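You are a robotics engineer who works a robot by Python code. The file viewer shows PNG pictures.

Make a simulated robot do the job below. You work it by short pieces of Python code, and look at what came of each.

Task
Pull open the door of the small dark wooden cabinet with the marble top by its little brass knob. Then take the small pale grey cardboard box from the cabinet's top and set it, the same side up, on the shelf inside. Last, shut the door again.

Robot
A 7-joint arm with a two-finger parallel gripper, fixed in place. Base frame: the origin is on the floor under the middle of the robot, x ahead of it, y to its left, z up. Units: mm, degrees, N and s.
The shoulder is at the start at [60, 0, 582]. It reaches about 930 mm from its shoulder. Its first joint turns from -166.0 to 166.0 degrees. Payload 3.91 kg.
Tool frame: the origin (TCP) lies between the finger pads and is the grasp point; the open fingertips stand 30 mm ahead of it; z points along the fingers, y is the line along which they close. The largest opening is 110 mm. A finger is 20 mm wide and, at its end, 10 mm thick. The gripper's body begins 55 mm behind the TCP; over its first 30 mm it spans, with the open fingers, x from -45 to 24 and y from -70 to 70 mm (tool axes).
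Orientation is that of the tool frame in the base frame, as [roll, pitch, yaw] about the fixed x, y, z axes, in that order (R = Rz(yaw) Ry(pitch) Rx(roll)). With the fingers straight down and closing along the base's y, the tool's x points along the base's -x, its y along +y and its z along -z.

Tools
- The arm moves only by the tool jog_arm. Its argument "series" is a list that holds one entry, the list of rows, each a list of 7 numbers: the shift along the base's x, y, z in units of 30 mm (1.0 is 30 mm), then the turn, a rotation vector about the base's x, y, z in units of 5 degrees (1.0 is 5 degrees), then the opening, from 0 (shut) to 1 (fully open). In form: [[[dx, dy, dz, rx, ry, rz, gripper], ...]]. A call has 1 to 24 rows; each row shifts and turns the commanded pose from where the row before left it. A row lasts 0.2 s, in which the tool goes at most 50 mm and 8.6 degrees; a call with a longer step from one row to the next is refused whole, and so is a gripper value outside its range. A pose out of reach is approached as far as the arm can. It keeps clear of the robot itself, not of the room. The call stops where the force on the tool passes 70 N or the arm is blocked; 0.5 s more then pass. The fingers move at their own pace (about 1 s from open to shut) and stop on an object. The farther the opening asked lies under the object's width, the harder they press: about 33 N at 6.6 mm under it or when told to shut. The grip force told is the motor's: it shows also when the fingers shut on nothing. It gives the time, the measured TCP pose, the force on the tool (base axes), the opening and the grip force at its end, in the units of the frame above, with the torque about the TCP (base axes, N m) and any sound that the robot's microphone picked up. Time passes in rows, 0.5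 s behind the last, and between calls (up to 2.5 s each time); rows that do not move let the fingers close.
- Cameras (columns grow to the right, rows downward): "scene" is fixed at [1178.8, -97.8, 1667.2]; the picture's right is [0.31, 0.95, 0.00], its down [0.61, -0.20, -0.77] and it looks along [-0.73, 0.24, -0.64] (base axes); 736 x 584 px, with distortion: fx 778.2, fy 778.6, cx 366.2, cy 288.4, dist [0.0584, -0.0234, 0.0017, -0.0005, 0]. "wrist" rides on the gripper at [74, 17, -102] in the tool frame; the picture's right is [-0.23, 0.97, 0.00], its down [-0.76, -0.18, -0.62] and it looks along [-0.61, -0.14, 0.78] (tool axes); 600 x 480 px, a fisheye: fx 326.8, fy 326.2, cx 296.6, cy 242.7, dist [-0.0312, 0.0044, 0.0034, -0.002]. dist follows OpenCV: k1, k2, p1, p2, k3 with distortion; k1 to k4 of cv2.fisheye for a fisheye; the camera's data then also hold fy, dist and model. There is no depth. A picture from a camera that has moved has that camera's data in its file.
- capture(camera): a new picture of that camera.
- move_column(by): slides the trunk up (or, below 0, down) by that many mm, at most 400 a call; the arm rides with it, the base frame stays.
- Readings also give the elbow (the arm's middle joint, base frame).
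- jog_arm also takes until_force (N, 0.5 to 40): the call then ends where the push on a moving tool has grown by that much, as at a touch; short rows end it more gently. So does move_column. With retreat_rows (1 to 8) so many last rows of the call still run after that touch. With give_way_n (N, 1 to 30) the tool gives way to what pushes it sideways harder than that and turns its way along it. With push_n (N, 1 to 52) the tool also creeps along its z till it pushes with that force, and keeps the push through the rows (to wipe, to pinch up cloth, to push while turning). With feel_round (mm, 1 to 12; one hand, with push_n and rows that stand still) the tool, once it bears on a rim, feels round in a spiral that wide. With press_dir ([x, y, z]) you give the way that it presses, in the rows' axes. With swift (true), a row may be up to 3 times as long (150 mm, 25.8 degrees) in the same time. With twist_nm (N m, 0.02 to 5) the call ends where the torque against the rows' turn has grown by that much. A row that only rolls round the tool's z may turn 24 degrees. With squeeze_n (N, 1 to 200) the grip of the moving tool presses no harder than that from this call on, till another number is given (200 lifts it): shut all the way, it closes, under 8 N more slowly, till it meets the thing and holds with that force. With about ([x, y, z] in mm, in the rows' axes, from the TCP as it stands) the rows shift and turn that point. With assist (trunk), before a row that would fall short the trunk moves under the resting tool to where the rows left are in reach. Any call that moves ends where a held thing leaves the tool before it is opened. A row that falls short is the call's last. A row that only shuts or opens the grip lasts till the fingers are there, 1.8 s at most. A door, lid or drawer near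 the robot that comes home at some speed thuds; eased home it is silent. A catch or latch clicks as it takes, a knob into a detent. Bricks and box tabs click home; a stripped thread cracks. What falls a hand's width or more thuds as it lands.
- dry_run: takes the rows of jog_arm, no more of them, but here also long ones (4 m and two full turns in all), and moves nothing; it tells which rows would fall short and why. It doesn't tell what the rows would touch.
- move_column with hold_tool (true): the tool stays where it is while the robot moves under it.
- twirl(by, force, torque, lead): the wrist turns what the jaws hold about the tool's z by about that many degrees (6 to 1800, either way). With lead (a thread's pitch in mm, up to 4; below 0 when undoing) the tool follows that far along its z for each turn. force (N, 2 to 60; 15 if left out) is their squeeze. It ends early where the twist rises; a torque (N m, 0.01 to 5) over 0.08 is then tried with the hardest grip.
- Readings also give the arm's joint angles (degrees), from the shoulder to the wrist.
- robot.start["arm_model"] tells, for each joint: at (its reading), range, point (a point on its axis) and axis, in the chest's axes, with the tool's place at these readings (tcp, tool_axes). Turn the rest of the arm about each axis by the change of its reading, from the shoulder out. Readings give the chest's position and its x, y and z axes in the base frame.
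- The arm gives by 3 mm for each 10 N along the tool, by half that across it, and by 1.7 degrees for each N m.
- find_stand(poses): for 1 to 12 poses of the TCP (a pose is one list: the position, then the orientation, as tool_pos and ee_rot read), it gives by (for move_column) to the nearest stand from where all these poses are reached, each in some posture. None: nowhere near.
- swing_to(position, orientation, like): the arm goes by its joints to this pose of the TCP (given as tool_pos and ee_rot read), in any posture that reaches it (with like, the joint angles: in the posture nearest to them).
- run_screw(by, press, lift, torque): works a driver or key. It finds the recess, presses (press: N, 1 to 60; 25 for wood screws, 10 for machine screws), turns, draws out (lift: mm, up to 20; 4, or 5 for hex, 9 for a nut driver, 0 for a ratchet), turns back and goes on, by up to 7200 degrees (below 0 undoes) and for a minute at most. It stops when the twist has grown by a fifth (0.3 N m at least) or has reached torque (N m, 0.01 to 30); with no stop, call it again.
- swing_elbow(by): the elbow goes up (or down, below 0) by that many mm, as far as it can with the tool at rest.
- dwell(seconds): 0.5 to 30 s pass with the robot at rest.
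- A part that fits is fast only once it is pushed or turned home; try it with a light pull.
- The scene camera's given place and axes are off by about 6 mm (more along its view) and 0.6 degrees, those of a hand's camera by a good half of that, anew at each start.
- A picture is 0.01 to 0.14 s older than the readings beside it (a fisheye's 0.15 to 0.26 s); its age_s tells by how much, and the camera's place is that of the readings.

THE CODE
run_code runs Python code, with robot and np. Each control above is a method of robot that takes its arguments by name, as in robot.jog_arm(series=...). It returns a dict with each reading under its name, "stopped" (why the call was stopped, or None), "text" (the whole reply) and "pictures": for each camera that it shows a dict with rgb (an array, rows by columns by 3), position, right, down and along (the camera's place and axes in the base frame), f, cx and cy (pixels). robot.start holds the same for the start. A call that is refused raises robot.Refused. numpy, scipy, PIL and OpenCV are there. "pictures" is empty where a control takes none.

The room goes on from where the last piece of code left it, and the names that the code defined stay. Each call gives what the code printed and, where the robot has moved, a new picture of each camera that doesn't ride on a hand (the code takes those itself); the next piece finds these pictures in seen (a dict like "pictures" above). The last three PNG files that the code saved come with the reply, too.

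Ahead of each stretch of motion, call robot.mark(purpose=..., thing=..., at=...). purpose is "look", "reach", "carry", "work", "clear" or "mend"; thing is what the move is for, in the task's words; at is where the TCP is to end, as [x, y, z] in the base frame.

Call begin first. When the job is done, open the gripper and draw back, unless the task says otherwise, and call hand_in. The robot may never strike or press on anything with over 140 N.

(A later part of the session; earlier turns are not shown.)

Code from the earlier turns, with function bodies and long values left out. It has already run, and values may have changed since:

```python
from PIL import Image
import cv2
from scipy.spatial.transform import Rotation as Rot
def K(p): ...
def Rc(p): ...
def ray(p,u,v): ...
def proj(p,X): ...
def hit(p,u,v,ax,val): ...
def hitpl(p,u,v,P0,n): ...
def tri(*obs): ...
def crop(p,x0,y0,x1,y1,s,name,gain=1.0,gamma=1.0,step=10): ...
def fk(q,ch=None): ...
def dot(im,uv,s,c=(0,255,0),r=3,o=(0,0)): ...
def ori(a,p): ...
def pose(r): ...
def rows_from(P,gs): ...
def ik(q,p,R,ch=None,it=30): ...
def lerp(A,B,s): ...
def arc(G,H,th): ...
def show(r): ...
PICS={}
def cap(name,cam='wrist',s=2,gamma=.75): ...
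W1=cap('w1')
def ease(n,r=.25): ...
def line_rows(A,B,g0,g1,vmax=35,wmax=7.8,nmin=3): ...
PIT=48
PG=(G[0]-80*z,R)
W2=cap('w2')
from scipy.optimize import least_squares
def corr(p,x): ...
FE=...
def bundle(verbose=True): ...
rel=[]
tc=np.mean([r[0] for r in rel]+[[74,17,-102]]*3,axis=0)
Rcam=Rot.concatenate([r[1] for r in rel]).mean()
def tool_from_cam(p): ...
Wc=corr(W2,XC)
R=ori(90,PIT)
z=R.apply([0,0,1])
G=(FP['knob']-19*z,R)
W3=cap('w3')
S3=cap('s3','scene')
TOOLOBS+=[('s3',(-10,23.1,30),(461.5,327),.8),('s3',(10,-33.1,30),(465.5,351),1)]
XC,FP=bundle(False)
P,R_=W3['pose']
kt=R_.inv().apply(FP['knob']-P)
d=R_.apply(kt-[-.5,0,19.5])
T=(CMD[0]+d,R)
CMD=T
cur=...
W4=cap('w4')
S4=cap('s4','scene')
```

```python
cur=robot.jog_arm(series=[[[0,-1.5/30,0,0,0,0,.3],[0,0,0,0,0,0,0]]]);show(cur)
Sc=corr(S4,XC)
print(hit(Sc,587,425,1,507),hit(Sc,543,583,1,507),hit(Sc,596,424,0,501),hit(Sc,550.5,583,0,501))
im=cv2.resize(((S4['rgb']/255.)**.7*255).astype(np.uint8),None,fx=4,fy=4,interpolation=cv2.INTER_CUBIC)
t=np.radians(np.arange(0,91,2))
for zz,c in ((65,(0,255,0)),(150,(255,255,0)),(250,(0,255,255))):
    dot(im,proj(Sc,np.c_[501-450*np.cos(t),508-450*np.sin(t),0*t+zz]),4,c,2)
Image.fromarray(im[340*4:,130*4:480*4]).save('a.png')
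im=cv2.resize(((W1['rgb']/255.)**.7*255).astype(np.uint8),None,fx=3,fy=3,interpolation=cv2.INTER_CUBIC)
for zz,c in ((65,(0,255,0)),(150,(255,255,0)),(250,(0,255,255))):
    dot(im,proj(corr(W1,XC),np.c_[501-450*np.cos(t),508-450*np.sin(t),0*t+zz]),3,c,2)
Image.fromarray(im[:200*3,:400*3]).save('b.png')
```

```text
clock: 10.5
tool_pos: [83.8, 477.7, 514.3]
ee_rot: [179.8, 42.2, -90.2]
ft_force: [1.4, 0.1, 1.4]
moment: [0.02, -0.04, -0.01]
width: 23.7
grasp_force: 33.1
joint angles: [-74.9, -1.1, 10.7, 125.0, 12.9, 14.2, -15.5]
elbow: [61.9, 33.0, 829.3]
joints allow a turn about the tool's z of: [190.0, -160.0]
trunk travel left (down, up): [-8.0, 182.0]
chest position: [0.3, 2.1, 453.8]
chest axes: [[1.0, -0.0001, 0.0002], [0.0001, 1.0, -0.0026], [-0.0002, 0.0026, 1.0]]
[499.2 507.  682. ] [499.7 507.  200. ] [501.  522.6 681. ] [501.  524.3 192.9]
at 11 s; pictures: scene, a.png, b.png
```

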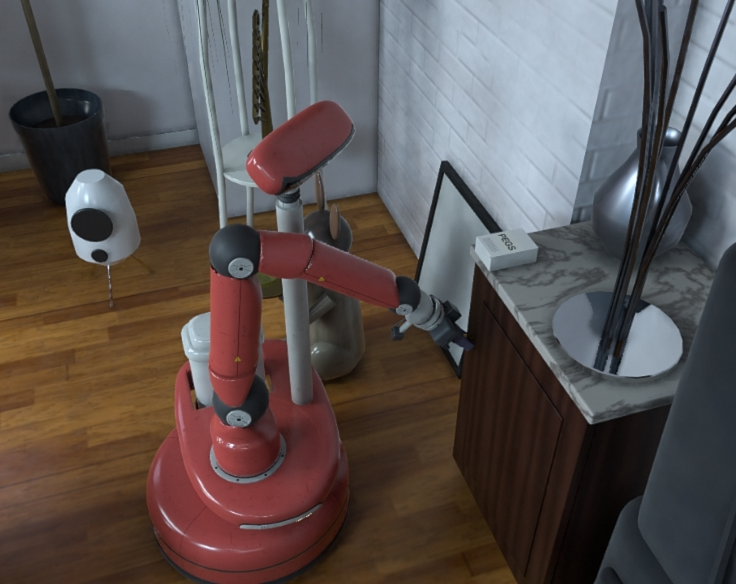

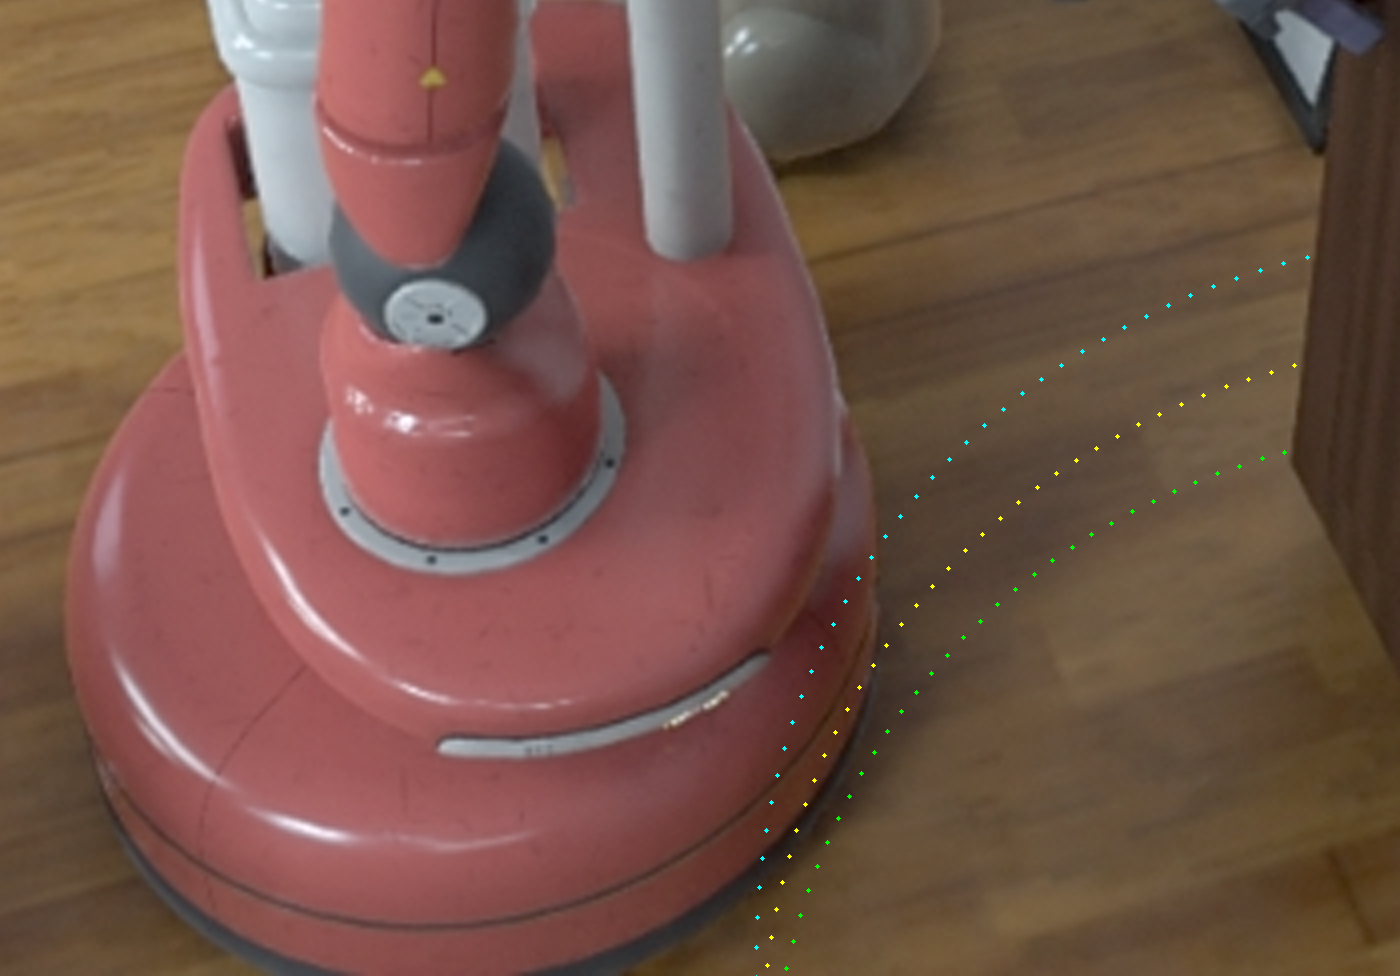

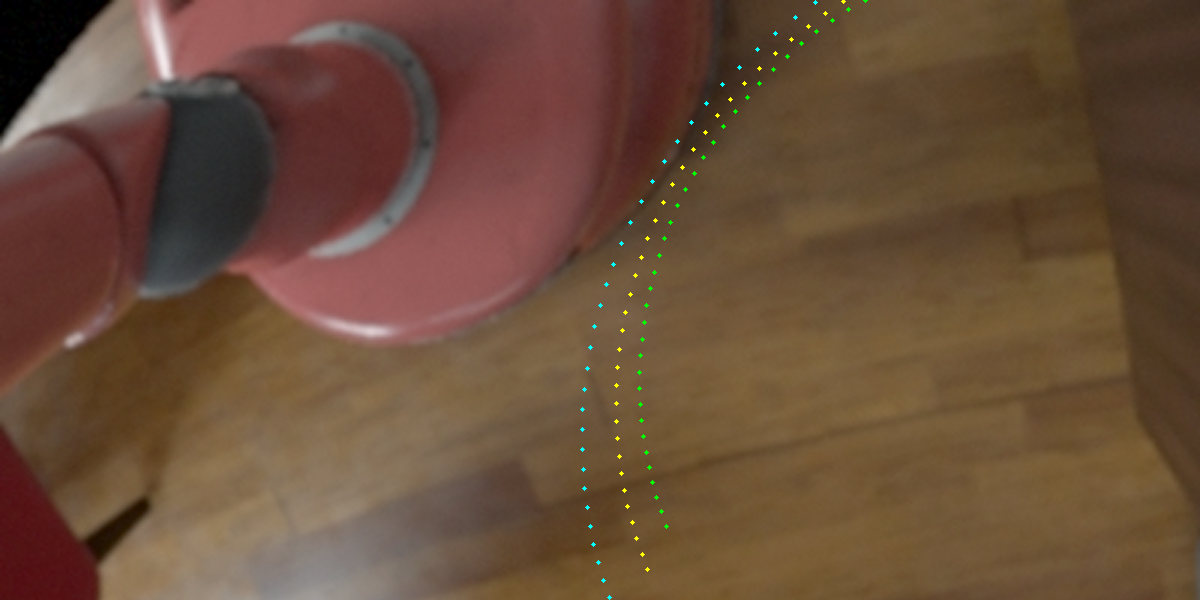

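```python
G0=(np.array([84.6,477.5,513.7]),ori(90,PIT));H=(499,512)
def arc_rows(G,H,t0,t1,n,g,r=.25):
    return rows_from([arc(G,H,t0+(t1-t0)*s) for s in ease(n,r)],[g]*n)
def rt(r,th):
    f=np.array(r['ft_force']);t=np.radians(th);return dict(radial_out=f@[-np.cos(t),-np.sin(t),0],opening=f@[np.sin(t),-np.cos(t),0],z=f[2])
robot.mark(purpose='work',thing='cabinet door, by its little brass knob',at=arc(G0,H,72)[0].round(1).tolist())
cur=robot.jog_arm(series=[arc_rows(G0,H,0,22,13,0,.4)]);show(cur);print(arc(G0,H,22)[0],rt(cur,22))
W5=cap('w5')
```

```text
clock: 13.5
tool_pos: [128.1, 323.5, 513.2]
ee_rot: [179.9, 42.3, -67.7]
ft_force: [-1.4, 0.8, 1.8]
moment: [0.06, 0.05, 0.36]
width: 23.6
grasp_force: 32.7
joint angles: [-80.5, -19.4, -17.8, 140.9, 45.3, 37.2, -82.1]
elbow: [57.7, -89.6, 818.5]
joints allow a turn about the tool's z of: [270.0, -200.0]
trunk travel left (down, up): [-8.0, 182.0]
chest position: [-0.5, 0.3, 452.2]
chest axes: [[1.0, 0.0002, 0.0002], [-0.0002, 1.0, -0.0014], [-0.0002, 0.0014, 1.0]]
[127.7 324.8 513.7] {'radial_out': np.float64(0.9983721216607726), 'opening': np.float64(-1.2661963144357067), 'z': np.float64(1.8)}
at 13 s; pictures: scene, w5.png
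```

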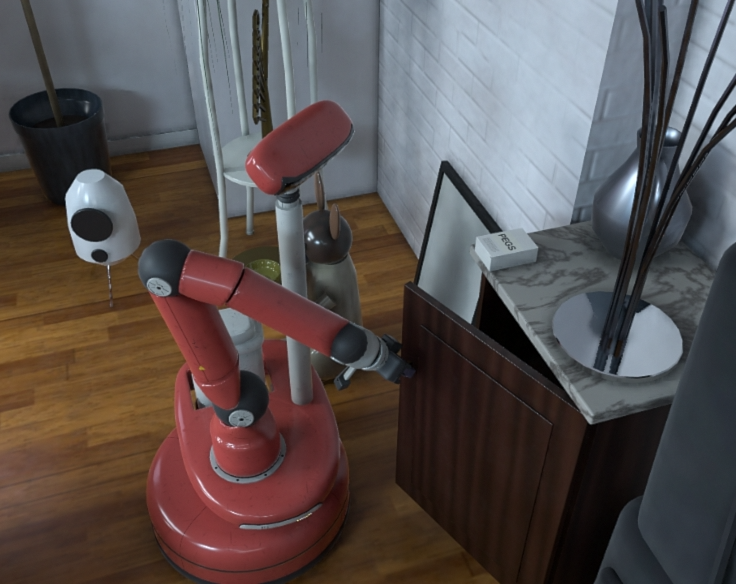

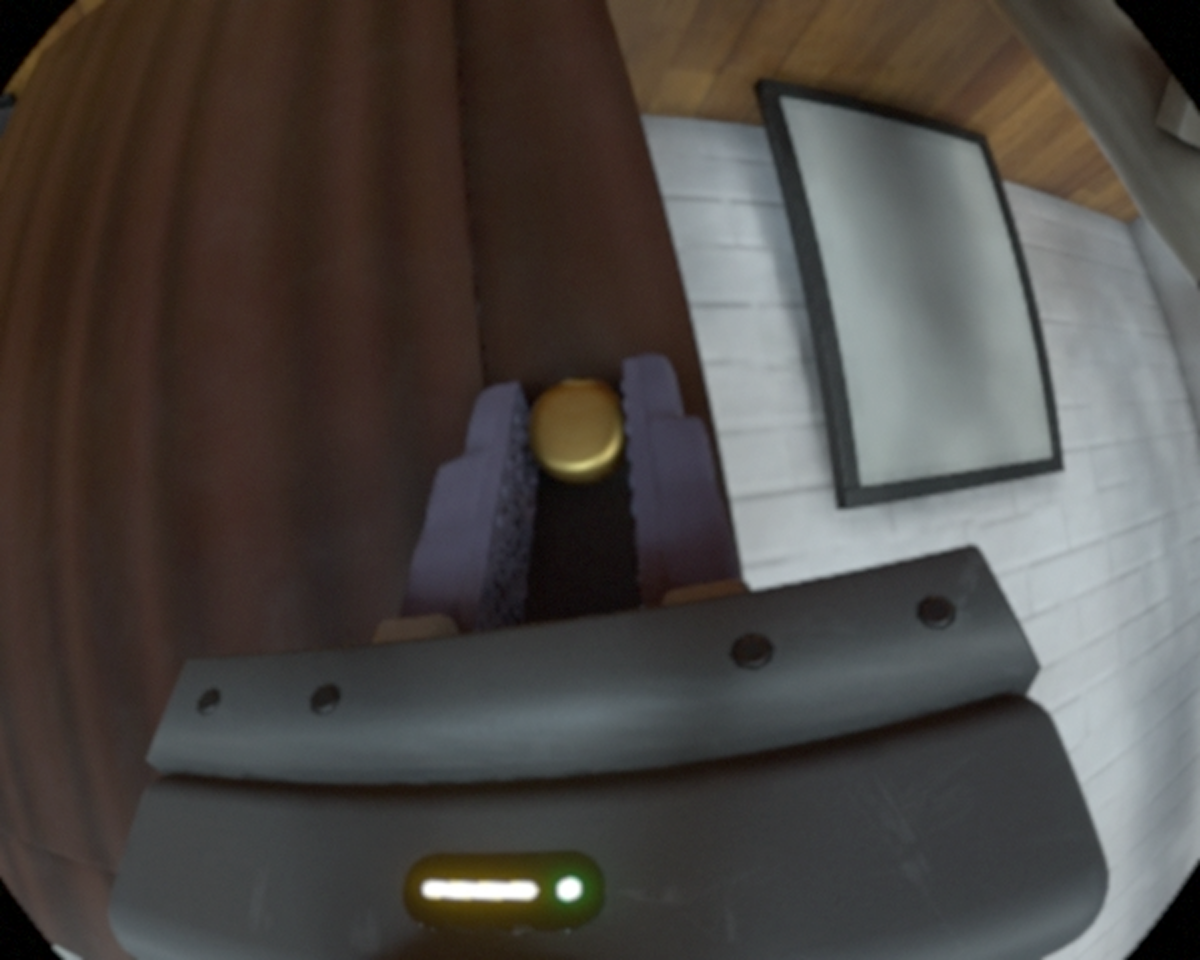

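```python
ch=np.array(cur['chest position']);qc=np.array(cur['joint angles'])
def boxdist(P,lo,hi): return np.linalg.norm(np.maximum(0,np.maximum(np.array(lo)-P,P-np.array(hi))),axis=1)
def doordist(P,th):
    Hh=np.array([H[0],H[1],0.]);Q=Rot.from_euler('z',-th,degrees=True).apply(P-Hh)+Hh
    return boxdist(Q,(50,506,60),(501,525,700))
def armpts(q,ch,w=110):
    p,R,pts,_=fk(q,ch);s=np.linspace(0,1,20)[:,None]
    seg=lambda a,b:a+(b-a)*s
    T=lambda L:np.array(L,float)@R.T+p
    return dict(upper=(seg(pts[1],pts[3]),62),fore=(np.r_[seg(pts[3],pts[4]),seg(pts[4],pts[5])],45),wrist=(seg(pts[5],p-R[:,2]*110),42),
      body=(T([(x,y,z) for x in(-25,25) for y in(-72,-36,0,36,72) for z in(-55,-105)]+[(-46,y,z) for y in(-20,20) for z in(-55,-100)]),0),
      cam=(T([(78,17,-108)]),22),fing=(T([(x,y*(w/2+12),z) for x in(-10,10) for y in(-1,1) for z in(30,0,-50)]),0))
def clear(q,ch,th,w=110): return {k:int(doordist(P,th).min()-r) for k,(P,r) in armpts(q,ch,w).items()}
def swivel(q,ch,deg):
    p,R,pts,_=fk(q,ch);R=Rot.from_matrix(R);ax=pts[5]-pts[1];ax/=np.linalg.norm(ax);q=q.copy()
    for a in np.linspace(0,deg,8)[1:]:
        E=pts[1]+Rot.from_rotvec(ax*np.radians(a)).apply(pts[3]-pts[1])
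        def f(q):
            pp,RR,pt,_=fk(q,ch);return np.r_[pp-p,300*(R*Rot.from_matrix(RR).inv()).as_rotvec(),.1*(pt[3]-E)]
        q=least_squares(f,q).x
    return q
for sw in (0,10,20,30):
    q=swivel(qc,ch,sw) if sw else qc;print('swivel',sw,q,fk(q,ch)[2][3])
    for th in range(23,76):
        q,e=ik(q,*arc(G0,H,th),ch)
        if th in(35,45,50,55,60,65,70,75):print(th,q,fk(q,ch)[2][3],clear(q,ch,th,24))
```

```text
swivel 0 [-80.5 -19.4 -17.8 140.9  45.3  37.2 -82.1] [ 55.9 -92.2 817.6]
35 [ -77.6  -21.1  -34.6  139.5   36.3   56.4 -100.9] [  57.7 -109.4  812.9] {'upper': 199, 'fore': 120, 'wrist': 60, 'body': 31, 'cam': 136, 'fing': 0}
45 [ -77.8  -15.3  -49.7  133.2   30.5   71.6 -118.4] [ 71.8 -80.6 820.1] {'upper': 167, 'fore': 113, 'wrist': 60, 'body': 31, 'cam': 136, 'fing': 0}
50 [ -78.4   -8.8  -58.   128.5   29.4   79.6 -129.4] [ 83.4 -44.4 825.5] {'upper': 164, 'fore': 94, 'wrist': 60, 'body': 31, 'cam': 136, 'fing': 0}
55 [ -76.7    1.6  -65.2  123.1   30.3   88.7 -143.5] [ 99.   16.4 826.3] {'upper': 139, 'fore': 61, 'wrist': 60, 'body': 31, 'cam': 136, 'fing': 0}
60 [ -69.1   12.6  -65.8  116.9   31.1   97.1 -157.3] [126.3  76.8 814.5] {'upper': 108, 'fore': 26, 'wrist': 60, 'body': 31, 'cam': 136, 'fing': 0}
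65 [ -60.8   20.6  -63.   110.    30.5  102.9 -167.2] [160.9 111.  797. ] {'upper': 97, 'fore': 5, 'wrist': 60, 'body': 31, 'cam': 136, 'fing': 0}
70 [ -50.5   24.7  -54.7  102.4   28.1  106.  -172. ] [195.5 115.2 783.4] {'upper': 97, 'fore': -3, 'wrist': 60, 'body': 31, 'cam': 136, 'fing': 0}
75 [ -36.5   26.4  -38.8   94.1   23.6  107.4 -172. ] [228.5  94.4 774.7] {'upper': 98, 'fore': -6, 'wrist': 60, 'body': 31, 'cam': 136, 'fing': 0}
swivel 10 [-102.9  -23.5  -34.6  140.9   31.6   31.1  -68.6] [ 107.3 -113.9  808.3]
35 [-101.9  -31.   -49.8  139.5   21.8   49.   -84.1] [ 123.1 -163.3  786. ] {'upper': 199, 'fore': 120, 'wrist': 60, 'body': 31, 'cam': 136, 'fing': 0}
45 [-105.5  -33.3  -64.3  133.2   13.9   63.1  -95.9] [ 143.8 -176.9  774.3] {'upper': 167, 'fore': 120, 'wrist': 60, 'body': 31, 'cam': 136, 'fing': 0}
50 [-109.6  -34.2  -72.1  128.5    9.8   69.7 -101.1] [ 161.  -178.5  768.4] {'upper': 164, 'fore': 120, 'wrist': 60, 'body': 31, 'cam': 136, 'fing': 0}
55 [-114.9  -35.9  -79.5  123.1    5.6   76.  -105.4] [ 183.4 -179.3  759.9] {'upper': 167, 'fore': 119, 'wrist': 60, 'body': 31, 'cam': 136, 'fing': 0}
60 [-120.8  -38.4  -85.9  116.9    1.2   82.2 -108.8] [ 209.9 -179.6  747.6] {'upper': 178, 'fore': 113, 'wrist': 60, 'body': 31, 'cam': 136, 'fing': 0}
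65 [-126.7  -41.5  -91.1  110.    -3.3   88.5 -111.8] [ 238.7 -177.8  732.2] {'upper': 184, 'fore': 105, 'wrist': 60, 'body': 31, 'cam': 136, 'fing': 0}
70 [-132.6  -45.   -95.2  102.4   -7.7   95.  -114.7] [ 268.2 -172.2  714.6] {'upper': 185, 'fore': 95, 'wrist': 60, 'body': 31, 'cam': 136, 'fing': 0}
75 [-138.5  -48.6  -98.4   94.1  -12.   101.7 -118. ] [ 297.6 -161.4  695.7] {'upper': 180, 'fore': 83, 'wrist': 60, 'body': 31, 'cam': 136, 'fing': 0}
swivel 20 [-118.7  -29.3  -44.6  140.9   13.    27.4  -50.2] [ 159.5 -128.6  792. ]
35 [-116.5  -42.3  -54.8  139.5    3.9   45.6  -64. ] [ 192.3 -198.6  743.9] {'upper': 199, 'fore': 120, 'wrist': 60, 'body': 31, 'cam': 136, 'fing': 0}
45 [-117.3  -49.4  -63.8  133.2   -2.9   61.3  -74.5] [ 215.1 -228.5  708.7] {'upper': 167, 'fore': 120, 'wrist': 60, 'body': 31, 'cam': 136, 'fing': 0}
50 [-119.   -52.1  -68.1  128.5   -6.    69.   -79.5] [ 229.2 -234.8  693.7] {'upper': 164, 'fore': 120, 'wrist': 60, 'body': 31, 'cam': 136, 'fing': 0}
55 [-121.5  -54.4  -72.1  123.1   -9.1   76.6  -84.3] [ 245.7 -236.   679.8] {'upper': 167, 'fore': 120, 'wrist': 60, 'body': 31, 'cam': 136, 'fing': 0}
60 [-124.8  -56.5  -75.7  116.9  -12.    84.   -89. ] [ 264.7 -232.5  666.7] {'upper': 177, 'fore': 120, 'wrist': 60, 'body': 31, 'cam': 136, 'fing': 0}
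65 [-128.6  -58.5  -79.   110.   -14.9   91.4  -93.7] [ 285.5 -224.2  654.1] {'upper': 184, 'fore': 118, 'wrist': 60, 'body': 31, 'cam': 136, 'fing': 0}
70 [-133.1  -60.4  -81.8  102.4  -18.    98.7  -98.4] [ 307.6 -211.2  641.7] {'upper': 188, 'fore': 109, 'wrist': 60, 'body': 31, 'cam': 136, 'fing': 0}
75 [-138.1  -62.3  -84.3   94.1  -21.3  106.  -103.4] [ 330.3 -193.1  629.4] {'upper': 185, 'fore': 98, 'wrist': 60, 'body': 31, 'cam': 136, 'fing': 0}
swivel 30 [-130.1  -36.1  -50.   140.9   -8.5   27.1  -29. ] [ 211.  -135.8  769.4]
35 [-127.   -53.6  -55.5  139.5  -14.3   46.9  -43.7] [ 258.2 -212.9  691.6] {'upper': 199, 'fore': 120, 'wrist': 60, 'body': 31, 'cam': 136, 'fing': 0}
45 [-126.2  -63.4  -60.4  133.2  -17.4   64.3  -55.8] [ 278.7 -245.2  636.6] {'upper': 167, 'fore': 120, 'wrist': 60, 'body': 31, 'cam': 136, 'fing': 0}
50 [-126.7  -66.8  -62.8  128.5  -18.9   72.8  -61.7] [ 288.2 -251.2  615.9] {'upper': 164, 'fore': 120, 'wrist': 60, 'body': 31, 'cam': 136, 'fing': 0}
55 [-128.1  -69.3  -65.2  123.1  -20.4   81.   -67.5] [ 299.2 -251.1  599.4] {'upper': 167, 'fore': 120, 'wrist': 60, 'body': 31, 'cam': 136, 'fing': 0}
60 [-130.2  -71.2  -67.3  116.9  -22.    89.   -73.1] [ 312.  -245.7  586.5] {'upper': 173, 'fore': 120, 'wrist': 60, 'body': 31, 'cam': 136, 'fing': 0}
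65 [-133.1  -72.7  -69.3  110.   -23.9   96.7  -78.7] [ 326.7 -235.1  576.5] {'upper': 179, 'fore': 120, 'wrist': 60, 'body': 31, 'cam': 136, 'fing': 0}
70 [-136.6  -73.8  -71.   102.4  -26.1  104.3  -84.5] [ 342.9 -219.6  568.5] {'upper': 181, 'fore': 116, 'wrist': 60, 'body': 31, 'cam': 136, 'fing': 0}
75 [-140.9  -74.7  -72.6   94.1  -28.8  111.7  -90.5] [ 359.9 -199.1  562.3] {'upper': 178, 'fore': 105, 'wrist': 60, 'body': 31, 'cam': 136, 'fing': 0}
at 13 s; pictures: none, as the robot has not moved
```

```python
cur=robot.swing_elbow(by=-14);show(cur)
ch=np.array(cur['chest position']);q=np.array(cur['joint angles'])
for th in range(23,71):
    q,e=ik(q,*arc(G0,H,th),ch)
    if th in(45,55,65,70):print(th,q,fk(q,ch)[2][3],clear(q,ch,th,24))
```

```text
clock: 14.6
tool_pos: [128.1, 323.3, 513.2]
ee_rot: [179.9, 42.3, -67.9]
ft_force: [-3.4, -3.0, 4.7]
moment: [0.06, -0.11, -0.11]
width: 23.6
grasp_force: 32.4
joint angles: [-103.3, -23.7, -34.5, 140.8, 30.5, 31.0, -67.1]
elbow: [110.5, -115.7, 806.3]
trunk travel left (down, up): [-8.0, 182.0]
chest position: [0.4, -0.2, 452.6]
chest axes: [[1.0, 0.0, 0.0], [0.0, 1.0, -0.0009], [0.0, 0.0009, 1.0]]
45 [-106.3  -34.1  -64.3  133.3   13.1   62.7  -94.9] [ 148.1 -180.6  772. ] {'upper': 167, 'fore': 120, 'wrist': 60, 'body': 31, 'cam': 136, 'fing': 0}
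55 [-115.2  -36.8  -79.   123.2    4.9   75.7 -104.2] [ 187.2 -183.7  756.8] {'upper': 167, 'fore': 120, 'wrist': 60, 'body': 31, 'cam': 136, 'fing': 0}
65 [-126.7  -42.3  -90.4  110.2   -3.8   88.4 -110.8] [ 241.5 -181.4  729.3] {'upper': 184, 'fore': 106, 'wrist': 60, 'body': 31, 'cam': 136, 'fing': 0}
70 [-132.5  -45.7  -94.4  102.6   -8.1   94.9 -113.9] [ 270.6 -175.2  712.1] {'upper': 186, 'fore': 96, 'wrist': 60, 'body': 31, 'cam': 136, 'fing': 0}
at 15 s; pictures: scene
```

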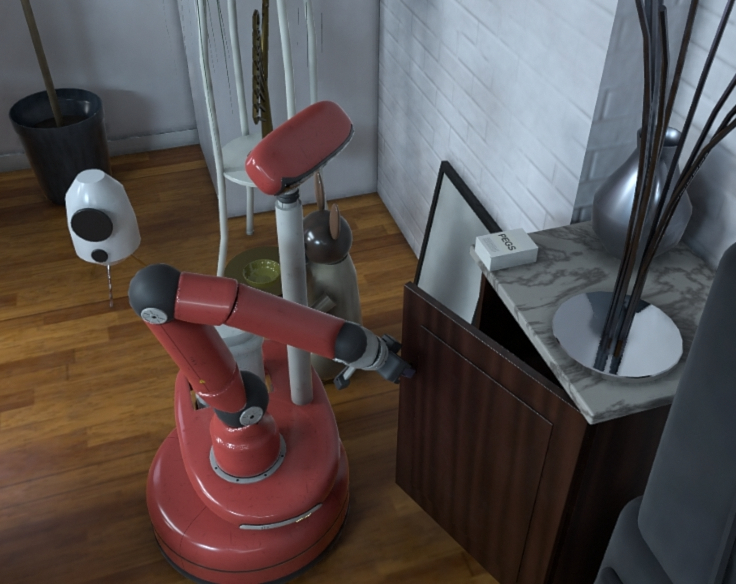

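```python
G22=arc(G0,H,22);H2=(497,512)
cur=robot.jog_arm(series=[arc_rows(G22,H2,0,31,14,0,.25)]);show(cur);G53=arc(G22,H2,31);f=rt(cur,53);print(G53[0],f)
ch=np.array(cur['chest position']);q=np.array(cur['joint angles'])
for th in range(54,76): q,e=ik(q,*arc(G0,H,th),ch)
c=clear(q,ch,75,24);print(q,c)
CMD=G53
if c['fore']>45 and abs(f['radial_out'])<8 and abs(f['opening'])<8 and not cur['stopped']:
    cur=robot.jog_arm(series=[arc_rows(G53,H2,0,22,12,0,.35)]);show(cur);CMD=arc(G53,H2,22);print(CMD[0],rt(cur,75))
W6=cap('w6')
```

```text
clock: 17.7
tool_pos: [277.3, 159.1, 513.6]
ee_rot: [179.5, 42.3, -36.8]
ft_force: [-1.3, -1.0, 3.2]
moment: [0.01, 0.06, 0.33]
width: 23.6
grasp_force: 33.2
joint angles: [-113.5, -37.0, -76.4, 125.3, 5.9, 73.8, -102.0]
elbow: [181.5, -187.4, 756.2]
joints allow a turn about the tool's z of: [310.0, -120.0]
trunk travel left (down, up): [-8.0, 182.0]
chest position: [0.3, -0.7, 453.6]
chest axes: [[1.0, 0.0, -0.001], [0.0, 1.0, -0.0003], [0.001, 0.0003, 1.0]]
[276.9 161.3 513.7] {'radial_out': np.float64(1.5809950401449557), 'opening': np.float64(-0.43641113990943226), 'z': np.float64(3.2)}
[-138.4  -49.7  -97.2   94.4  -12.8  101.6 -116.8] {'upper': 181, 'fore': 85, 'wrist': 60, 'body': 31, 'cam': 136, 'fing': 0}
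clock: 20.3
tool_pos: [425.9, 102.8, 513.6]
ee_rot: [179.8, 42.5, -14.8]
ft_force: [-1.1, -1.7, 5.3]
moment: [-0.14, 0.14, 0.37]
width: 23.6
grasp_force: 32.7
joint angles: [-138.3, -50.1, -96.9, 94.1, -12.9, 102.5, -116.7]
elbow: [303.0, -164.4, 689.9]
joints allow a turn about the tool's z of: [320.0, -80.0]
trunk travel left (down, up): [-8.0, 182.0]
chest position: [0.4, 0.1, 451.4]
chest axes: [[1.0, 0.0, -0.0022], [0.0, 1.0, -0.0004], [0.0022, 0.0004, 1.0]]
[424.3 104.4 513.7] {'radial_out': np.float64(1.926774854304189), 'opening': np.float64(-0.6225260322436901), 'z': np.float64(5.3)}
at 20 s; pictures: scene, w6.png
```

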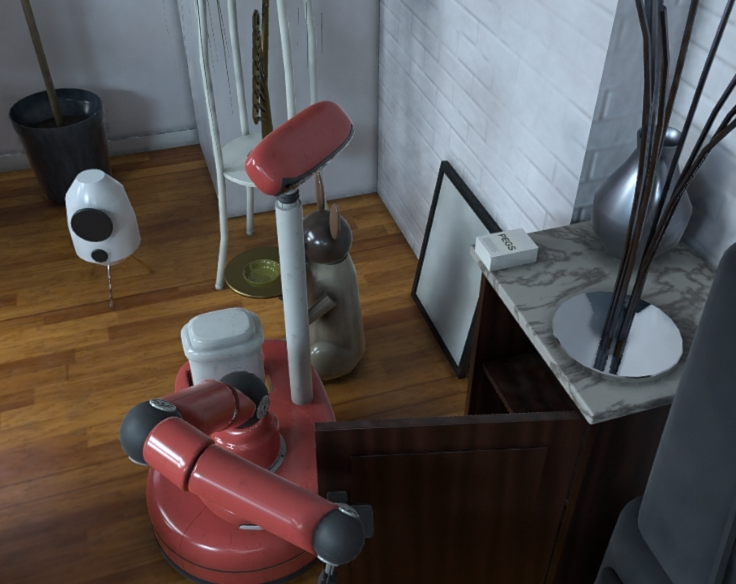

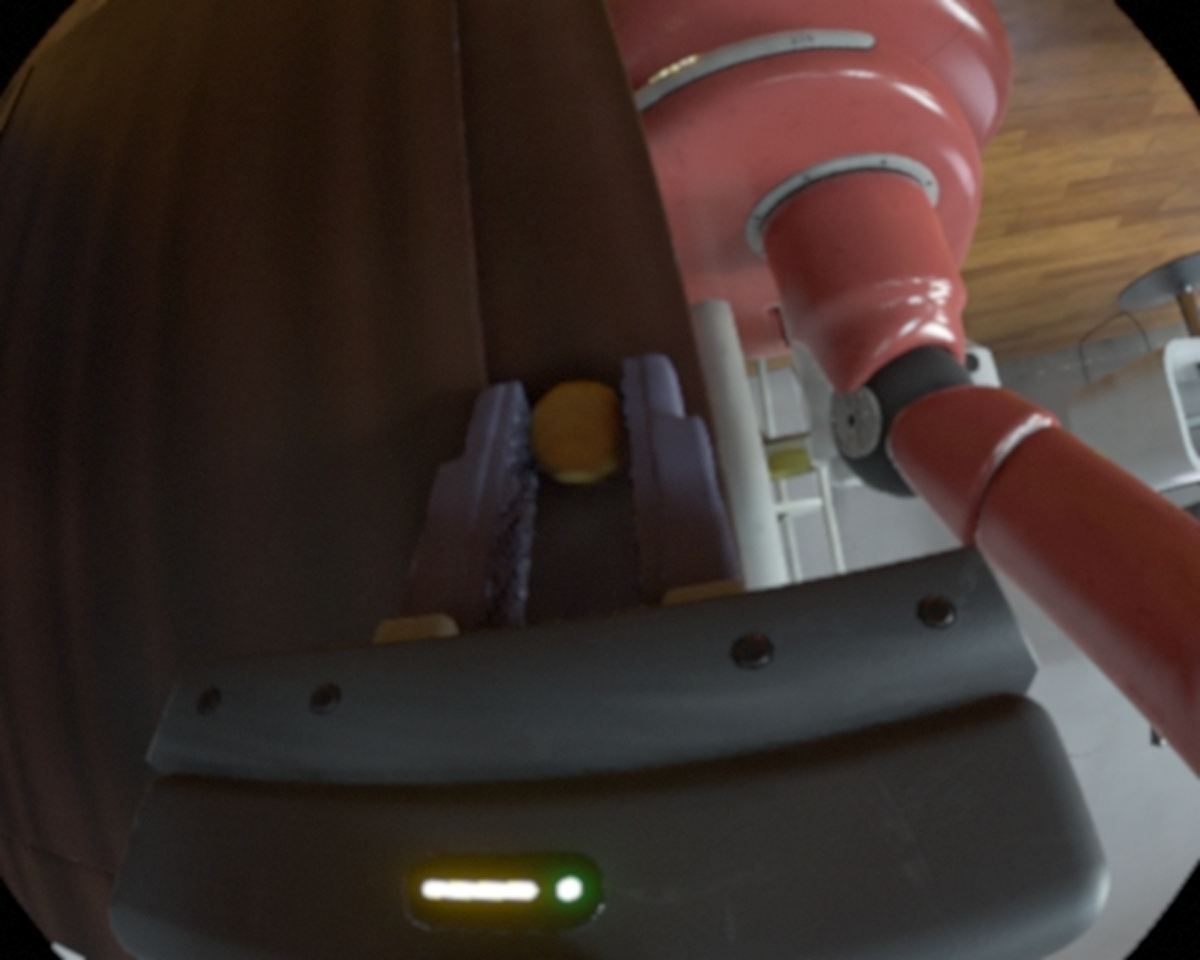

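```python
GOPEN=CMD;QOPEN=np.array(cur['joint angles']);POPEN=pose(cur)
def capavg(name,cam,n=6):
    ps=[robot.capture(camera=cam)['pictures'][cam] for _ in range(n)]
    p=dict(ps[0]);p['rgb']=np.mean([x['rgb'].astype(float) for x in ps],axis=0);p['pose']=tool_from_cam(p) if cam=='wrist' else pose(cur);PICS[name]=p;return p
S6=capavg('s6','scene')
crop(S6,450,260,600,430,7,'a.png',gain=4,gamma=.6)
crop(S6,460,215,550,285,14,'b.png')
Sc=corr(S6,XC)
for zz in (722,726):
    print(zz,[hit(Sc,*uv,2,zz) for uv in [(474.3,250.3),(489.3,270.7),(535.3,261)]])
    print([hit(Sc,*uv,2,zz+33) for uv in [(475.8,236.5),(491,256.7),(537.6,247),(521,227.5)]])
```

```text
722 [array([ 61.7, 500.9, 722. ]), array([130.5, 501.7, 722. ]), array([130. , 600.9, 722. ])]
[array([ 60.2, 501.4, 755. ]), array([128.9, 502.1, 755. ]), array([128.2, 601.4, 755. ]), array([ 59.7, 600.3, 755. ])]
726 [array([ 66.5, 498.4, 726. ]), array([134.9, 499.1, 726. ]), array([134.4, 597.9, 726. ])]
[array([ 65.1, 498.7, 759. ]), array([133.5, 499.4, 759. ]), array([132.8, 598.3, 759. ]), array([ 64.6, 597.3, 759. ])]
at 20 s; pictures: a.png, b.png
```

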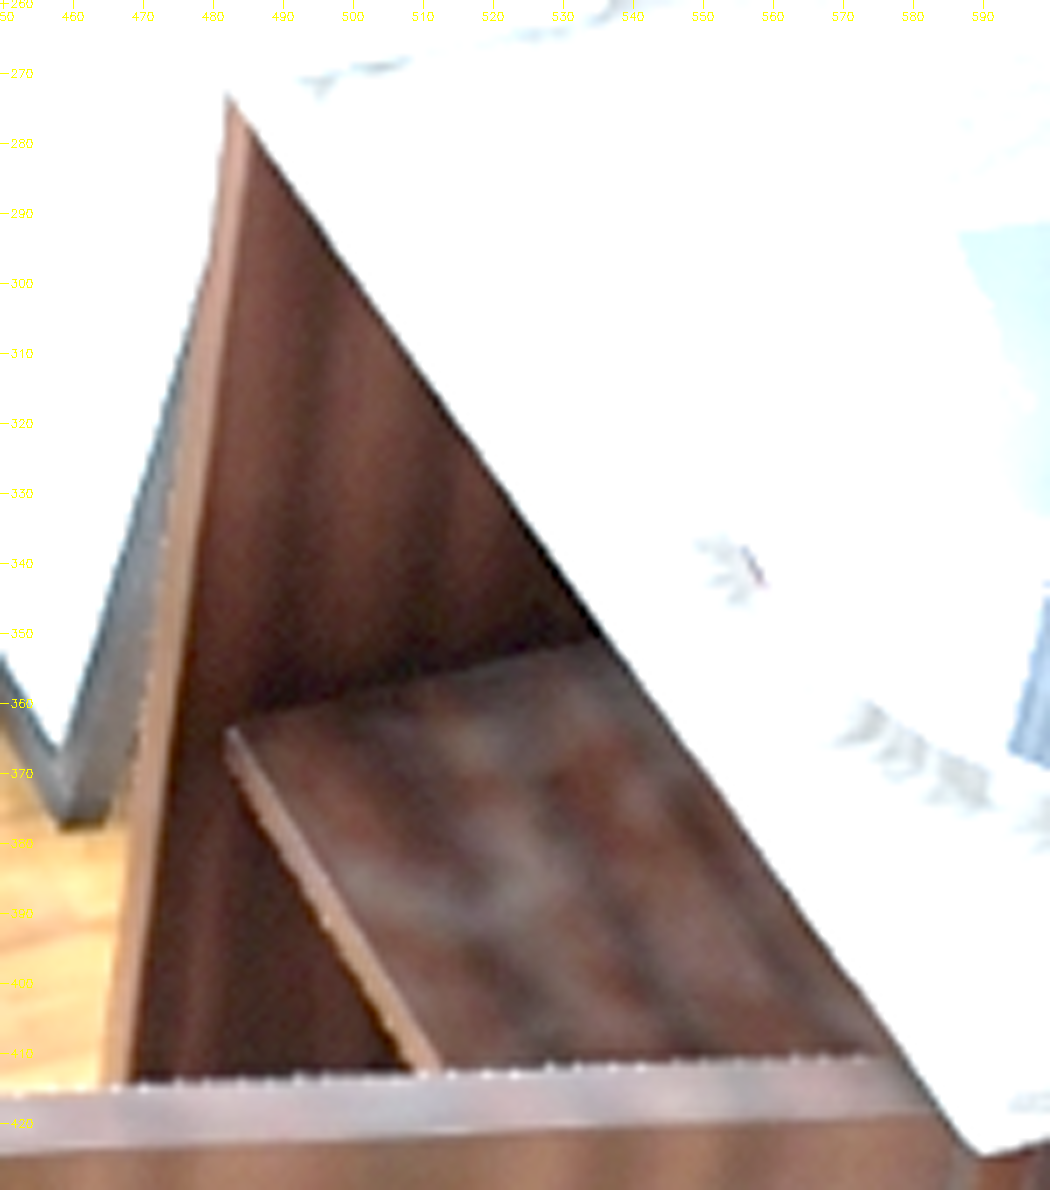

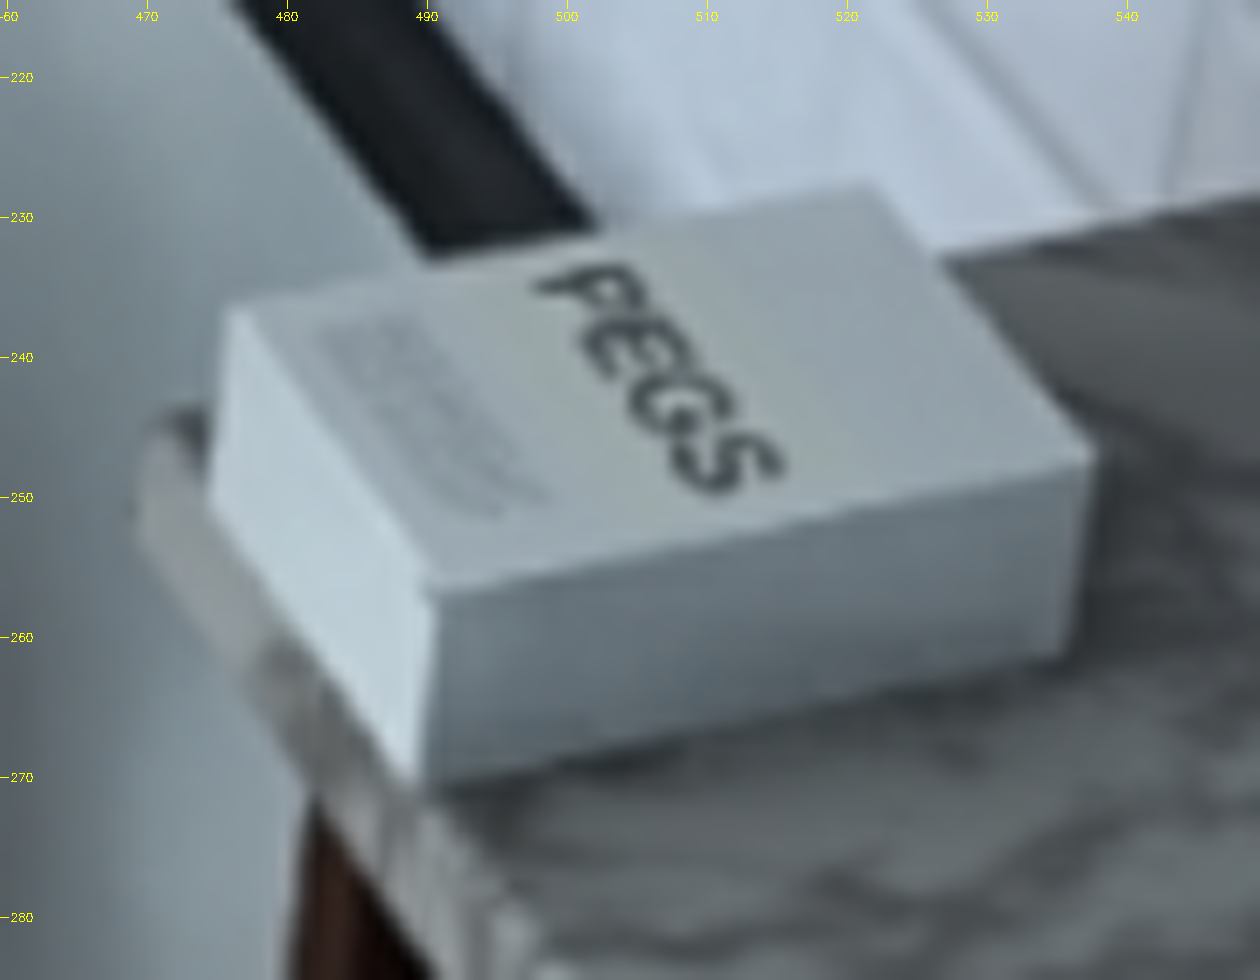

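```python
print([hit(Sc,*uv,1,524) for uv in [(482,275),(485.5,279),(464,413),(468.3,413)]])
print([hit(Sc,*uv,0,70) for uv in [(483,363.5),(535,350.5)]])
from scipy.interpolate import CubicSpline
def spline_path(keys,vmax=38,wmax=7.8,r=.2,smooth=30):
    # keys: (x,y,z,azimuth,pitch,grip); a polyline with rounded corners, eased at both ends
    k=np.array(keys,float);seg=np.maximum(np.linalg.norm(np.diff(k[:,:3],axis=0),axis=1),np.linalg.norm(np.diff(k[:,3:5],axis=0),axis=1)*vmax/wmax)
    u=np.r_[0,np.cumsum(seg)];uu=np.linspace(0,u[-1],int(u[-1])+1);D=np.c_[[np.interp(uu,u,k[:,i]) for i in range(6)]].T
    from scipy.ndimage import gaussian_filter1d
    m=min(4*smooth,len(D)-1);E=np.r_[2*D[0]-D[m:0:-1],D,2*D[-1]-D[-2:-m-2:-1]];D=gaussian_filter1d(E,smooth,axis=0,truncate=m/smooth)[m:-m]
    seg=np.maximum(np.linalg.norm(np.diff(D[:,:3],axis=0),axis=1),np.linalg.norm(np.diff(D[:,3:5],axis=0),axis=1)*vmax/wmax);u=np.r_[0,np.cumsum(seg)]
    n=3
    while np.diff(ease(n,r)).max()*u[-1]>vmax:n+=1
    Q=np.c_[[np.interp(ease(n,r)*u[-1],u,D[:,i]) for i in range(6)]].T
    return [(x[:3],ori(x[3],x[4])) for x in Q],np.clip(Q[1:,5],0,1)
SHZ=400
def cabdist(P): return np.min([boxdist(P,(40,498,680),(512,900,726)),boxdist(P,(50,523,0),(71,900,700)),boxdist(P,(481,523,0),(502,900,700)),boxdist(P,(50,540,SHZ-18),(502,900,SHZ))],axis=0)
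def sim(q,ch,path,gs,th=75,every=2):
    for i,(a,b) in enumerate(zip(path[:-1],path[1:])):
        qp=q
        for s in np.linspace(.25,1,4): q,e=ik(q,*lerp(a,b,s),ch)
        if i%every==0 or i==len(path)-2:
            c=clear(q,ch,th,110*gs[i]);k=min(c,key=c.get);c2={k:int(cabdist(P).min()-r) for k,(P,r) in armpts(q,ch,110*gs[i]).items()};k2=min(c2,key=c2.get)
            print(i,b[0].round(),q.round(),'dq',int(abs(q-qp).max()),'e',round(e,2),'elb',fk(q,ch)[2][3].round(),'door',k,c[k],'cab',k2,c2[k2])
    return q
ch=np.array(cur['chest position']);q=np.array(cur['joint angles'])
P=GOPEN[0];zz=GOPEN[1].apply([0,0,1])
for BP in (45,55):
    zb=ori(90,BP).apply([0,0,1]);GB=np.array([99,549,744.])-16*zb;PB=GB-75*zb
    keys=[(*P,165,PIT,.45),(*(P-65*zz),165,PIT,.5),(455,95,760,155,50,.7),(330,235,830,125,BP,.9),(*(GB-130*zb+[20,0,0]),93,BP,1),(*PB,90,BP,1)]
    path,gs=spline_path(keys,vmax=46);print(BP,len(gs));q1=sim(q,ch,path,gs)
    keys=[(*PB,90,BP,1),(*GB,90,BP,.63),(*(GB+[0,0,30]),90,BP,.63),(130,390,770,90,BP,.63),(190,420,500,90,BP,.63),(200,600,470,90,BP,.63),(200,600,435,90,BP,.63)]
    path,gs=spline_path(keys,smooth=10);q2=sim(q1,ch,path,gs)
```

```text
[array([ 64.5, 524. , 654.8]), array([ 81., 524., 657.]), array([ 64.5, 524. , 226.2]), array([ 85. , 524. , 248.8])]
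[array([ 70. , 553.2, 391.9]), array([ 70. , 684.5, 394.3])]
45 22
0 [428. 104. 518.] [-139.  -50.  -97.   93.  -13.  103. -116.] dq 0 e 0.0 elb [ 302. -164.  690.] door fing 3 cab body 345
2 [451.  97. 550.] [-141.  -50.  -97.   85.  -12.  109. -116.] dq 5 e 0.0 elb [ 309. -152.  690.] door fing 27 cab body 343
4 [462.  94. 630.] [-145.  -42. -103.   72.   -4.  115. -117.] dq 6 e 0.07 elb [ 292. -116.  725.] door fing 41 cab body 336
6 [456.  96. 720.] [-152.  -39. -104.   53.    0.  115. -107.] dq 10 e 0.32 elb [292. -84. 736.] door fing 50 cab fing 307
8 [417. 138. 781.] [-150.  -40.  -85.   53.    1.  115.  -81.] dq 13 e 0.2 elb [286. -89. 739.] door fing 53 cab fing 278
10 [360. 201. 813.] [-142.  -34.  -76.   64.    7.  108.  -66.] dq 7 e 0.0 elb [243. -98. 766.] door fing 86 cab fing 247
12 [300. 265. 832.] [-132.  -26.  -68.   72.   14.   93.  -55.] dq 6 e 0.0 elb [186. -89. 795.] door fing 132 cab fing 199
14 [236. 329. 838.] [-122.  -19.  -54.   77.   15.   81.  -43.] dq 7 e 0.0 elb [141. -72. 812.] door cam 183 cab fing 154
16 [172. 393. 843.] [-117.  -13.  -41.   78.   11.   72.  -26.] dq 8 e 0.0 elb [109. -41. 823.] door upper 235 cab fing 118
18 [118. 452. 835.] [-117.   -7.  -33.   76.    4.   65.  -11.] dq 6 e 0.0 elb [ 84.  -2. 827.] door upper 243 cab fing 85
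20 [101. 481. 812.] [-117.   -4.  -31.   78.    2.   61.   -5.] dq 1 e 0.0 elb [ 74.  15. 827.] door upper 247 cab fing 57
21 [ 99. 485. 808.] [-117.   -3.  -31.   78.    2.   60.   -5.] dq 0 e 0.0 elb [ 73.  17. 827.] door upper 247 cab fing 54
0 [ 99. 487. 806.] [-117.   -3.  -31.   78.    2.   60.   -5.] dq 0 e 0.0 elb [ 72.  19. 827.] door upper 247 cab fing 51
2 [ 99. 509. 784.] [-116.   -0.  -32.   80.    5.   56.   -7.] dq 2 e 0.0 elb [ 65.  34. 826.] door upper 250 cab fing 29
4 [101. 526. 783.] [-115.    3.  -33.   76.    8.   57.   -9.] dq 3 e 0.0 elb [ 58.  53. 824.] door upper 253 cab fing 29
6 [117. 454. 777.] [-117.  -10.  -30.   89.   -2.   55.   -4.] dq 6 e 0.0 elb [ 93. -25. 826.] door upper 242 cab fing 37
8 [133. 392. 755.] [-114.  -21.  -26.  101.   -8.   53.   -2.] dq 6 e 0.0 elb [118. -89. 813.] door body 237 cab fing 79
10 [149. 400. 683.] [-114.  -22.  -30.  113.   -7.   42.   -5.] dq 5 e 0.0 elb [122. -91. 812.] door body 205 cab fing 70
12 [166. 408. 610.] [-117.  -20.  -38.  122.   -5.   29.  -10.] dq 6 e 0.0 elb [126. -77. 814.] door body 188 cab body 96
14 [182. 416. 537.] [-129.  -16.  -54.  129.    2.   17.  -21.] dq 9 e 0.0 elb [135. -46. 818.] door fore 174 cab fing 101
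16 [192. 460. 493.] [-164.  -13.  -93.  127.    7.    9.  -27.] dq 23 e 0.13 elb [155.  11. 816.] door body 149 cab fing 98
18 [196. 534. 481.] [-164.  -40.  -90.  121.  -82.   30.   52.] dq 36 e 0.69 elb [302. -31. 739.] door fore 11 cab fing 92
20 [200. 594. 468.] [-164.  -49.  -90.  118.  -91.   39.   57.] dq 3 e 1.03 elb [343. -43. 696.] door fore -35 cab fing 89
22 [200. 600. 439.] [-164.  -56.  -90.  120. -100.   44.   62.] dq 3 e 1.09 elb [368. -50. 663.] door fore -45 cab fing 82
23 [200. 600. 435.] [-164.  -57.  -90.  120. -101.   44.   62.] dq 1 e 1.09 elb [371. -51. 658.] door fore -45 cab fing 82
55 23
0 [427. 104. 517.] [-139.  -50.  -97.   93.  -13.  103. -116.] dq 0 e 0.0 elb [ 302. -164.  690.] door fing 2 cab body 345
2 [450.  98. 548.] [-141.  -50.  -97.   85.  -12.  109. -116.] dq 5 e 0.0 elb [ 309. -153.  690.] door fing 26 cab body 343
4 [463.  94. 622.] [-145.  -43. -102.   73.   -6.  115. -117.] dq 6 e 0.05 elb [ 296. -121.  720.] door fing 40 cab body 337
6 [458.  95. 710.] [-151.  -39. -105.   56.    0.  115. -110.] dq 9 e 0.29 elb [289. -88. 737.] door fing 50 cab fing 313
8 [425. 129. 776.] [-151.  -38.  -91.   50.    1.  115.  -87.] dq 11 e 0.26 elb [282. -79. 746.] door fing 47 cab fing 280
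10 [370. 190. 808.] [-145.  -32.  -81.   60.    4.  113.  -71.] dq 7 e 0.0 elb [238. -81. 773.] door fing 78 cab fing 256
12 [313. 253. 832.] [-140.  -22.  -77.   64.   10.  104.  -59.] dq 5 e 0.0 elb [185. -58. 802.] door fing 120 cab fing 208
14 [254. 318. 842.] [-134.  -13.  -70.   67.   14.   95.  -48.] dq 5 e 0.0 elb [138. -30. 819.] door fing 170 cab fing 163
16 [195. 382. 851.] [-133.   -5.  -66.   64.   16.   89.  -35.] dq 6 e 0.0 elb [ 98.   9. 826.] door fing 229 cab fing 130
18 [137. 446. 858.] [-131.    7.  -67.   57.   23.   88.  -24.] dq 6 e 0.0 elb [ 47.  67. 821.] door upper 258 cab fing 107
20 [106. 486. 833.] [-134.   11.  -67.   59.   22.   82.  -17.] dq 3 e 0.0 elb [ 26.  86. 816.] door upper 259 cab fing 76
22 [ 99. 497. 819.] [-135.   12.  -67.   62.   21.   80.  -15.] dq 0 e 0.0 elb [ 20.  87. 815.] door upper 259 cab fing 62
0 [ 99. 499. 815.] [-135.   12.  -67.   62.   21.   79.  -16.] dq 0 e 0.0 elb [ 20.  88. 815.] door upper 259 cab fing 59
2 [ 99. 517. 790.] [-134.   13.  -66.   66.   23.   75.  -17.] dq 2 e 0.0 elb [ 14.  95. 813.] door upper 259 cab fing 33
4 [102. 527. 785.] [-131.   15.  -65.   64.   25.   75.  -18.] dq 3 e 0.0 elb [ 11. 107. 809.] door upper 259 cab fing 28
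6 [117. 454. 777.] [-152.   -8.  -61.   80.   -7.   69.   -1.] dq 20 e 0.0 elb [108.  11. 825.] door upper 223 cab fing 37
8 [133. 392. 756.] [-144.  -23.  -44.   93.  -21.   69.    9.] dq 6 e 0.0 elb [172. -51. 808.] door upper 192 cab fing 81
10 [149. 400. 683.] [-143.  -25.  -47.  105.  -23.   57.    9.] dq 5 e 0.0 elb [184. -60. 802.] door upper 187 cab fing 74
12 [165. 408. 610.] [-144.  -24.  -54.  115.  -24.   45.    8.] dq 6 e 0.0 elb [186. -56. 802.] door fore 171 cab body 84
14 [182. 416. 538.] [-149.  -21.  -66.  123.  -24.   33.    5.] dq 7 e 0.0 elb [184. -35. 806.] door fore 155 cab body 103
16 [192. 460. 493.] [-164.  -20.  -92.  121.  -27.   25.    6.] dq 14 e 0.28 elb [194.  -0. 803.] door body 118 cab fing 107
18 [196. 533. 481.] [-164.  -39.  -90.  116.  -64.   39.   37.] dq 10 e 0.79 elb [298. -30. 741.] door fore 12 cab fing 105
20 [200. 594. 468.] [-164.  -48.  -90.  113.  -75.   47.   45.] dq 4 e 1.11 elb [336. -41. 704.] door fore -36 cab fing 106
22 [200. 600. 439.] [-164.  -53.  -90.  116.  -83.   49.   51.] dq 3 e 1.17 elb [359. -47. 676.] door fore -45 cab fing 103
23 [200. 600. 435.] [-164.  -54.  -90.  116.  -85.   50.   52.] dq 1 e 1.17 elb [362. -48. 672.] door fore -45 cab fing 103
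at 20 s; pictures: none, as the robot has not moved
```

```python
def simq(q,ch,path,sub=3):
    Q=[q];em=0
    for a,b in zip(path[:-1],path[1:]):
        for s in np.linspace(1/sub,1,sub): q,e=ik(q,*lerp(a,b,s),ch,it=6)
        em=max(em,e);Q.append(q)
    return np.array(Q),em
BP=50;zb=ori(90,BP).apply([0,0,1]);GB=np.array([99,549,744.])-16*zb;PB=GB-75*zb
import itertools,time
t0=time.time()
for a1,p1,a2,p2 in itertools.product((150,125),(72,),(60,85,110),(55,70)):
    keys=[(*P,165,PIT,.45),(*(P-70*zz),165,PIT+3,.5),(465,90,765,a1,p1,.7),(310,250,815,a2,p2,.9),(*(GB-110*zb+[10,0,0]),89,BP,1),(*PB,90,BP,1)]
    path,gs=spline_path(keys,vmax=46);Q,em=simq(q,ch,path)
    keys=[(*PB,90,BP,1),(*GB,90,BP,.63),(*(GB+[0,0,30]),90,BP,.63),(115,400,770,82,BP,.63),(160,430,500,77,BP,.63),(200,610,465,77,BP,.63),(200,610,430,77,BP,.63)]
    path2,gs2=spline_path(keys,smooth=10);Q2,em2=simq(Q[-1],ch,path2)
    print(a1,p1,a2,p2,len(gs),round(em,2),Q[:,5].max().round(),Q[-1].round(),'|',round(em2,2),abs(np.diff(Q2,axis=0)).max().round(),Q2[-1].round())
print(time.time()-t0)
```

```text
150 72 60 55 30 0.19 115.0 [-138.   42. -123.   70.   76.   99.  -41.] | 0.0 8.0 [-128.   72.  -95.  102.  105.   67.  -59.]
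150 72 60 70 30 0.19 115.0 [-146.   33. -114.   70.   61.   88.  -36.] | 0.0 8.0 [-127.   56.  -80.  102.   94.   50.  -62.]
150 72 85 55 26 0.18 115.0 [-137.   43. -124.   70.   77.  100.  -41.] | 0.0 8.0 [-128.   73.  -96.  102.  106.   69.  -58.]
150 72 85 70 26 0.17 115.0 [-146.   34. -114.   70.   62.   89.  -37.] | 0.0 8.0 [-127.   57.  -81.  102.   94.   51.  -62.]
150 72 110 55 23 0.19 115.0 [-137.   43. -124.   70.   77.   99.  -41.] | 0.0 8.0 [-128.   73.  -95.  102.  105.   68.  -58.]
150 72 110 70 23 0.18 115.0 [-147.   32. -113.   70.   59.   87.  -36.] | 0.01 9.0 [-127.   56.  -80.  102.   94.   50.  -62.]
125 72 60 55 28 0.0 115.0 [-92.   1.  -8.  70.   5.  69.  -6.] | 0.0 8.0 [-82.  26.  -6. 102.  12.  12. -10.]
125 72 60 70 28 0.0 115.0 [-139.   41. -122.   70.   74.   97.  -40.] | 0.0 8.0 [-128.   69.  -92.  102.  103.   64.  -59.]
125 72 85 55 25 0.0 114.0 [-98.   1. -14.  70.   5.  69.  -7.] | 0.0 9.0 [-85.  27. -10. 102.  18.  12. -16.]
125 72 85 70 24 0.0 114.0 [-112.    2.  -29.   70.    6.   69.   -7.] | 0.0 19.0 [-91.  27. -18. 102.  34.  14. -29.]
125 72 110 55 24 0.0 114.0 [-107.    1.  -24.   70.    5.   69.   -7.] | 0.0 15.0 [-89.  27. -15. 102.  29.  13. -25.]
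125 72 110 70 24 0.0 114.0 [-122.    2.  -39.   70.    6.   69.   -7.] | 0.0 28.0 [-97.  28. -25. 102.  45.  16. -38.]
1.1268107891082764
at 20 s; pictures: none, as the robot has not moved
```

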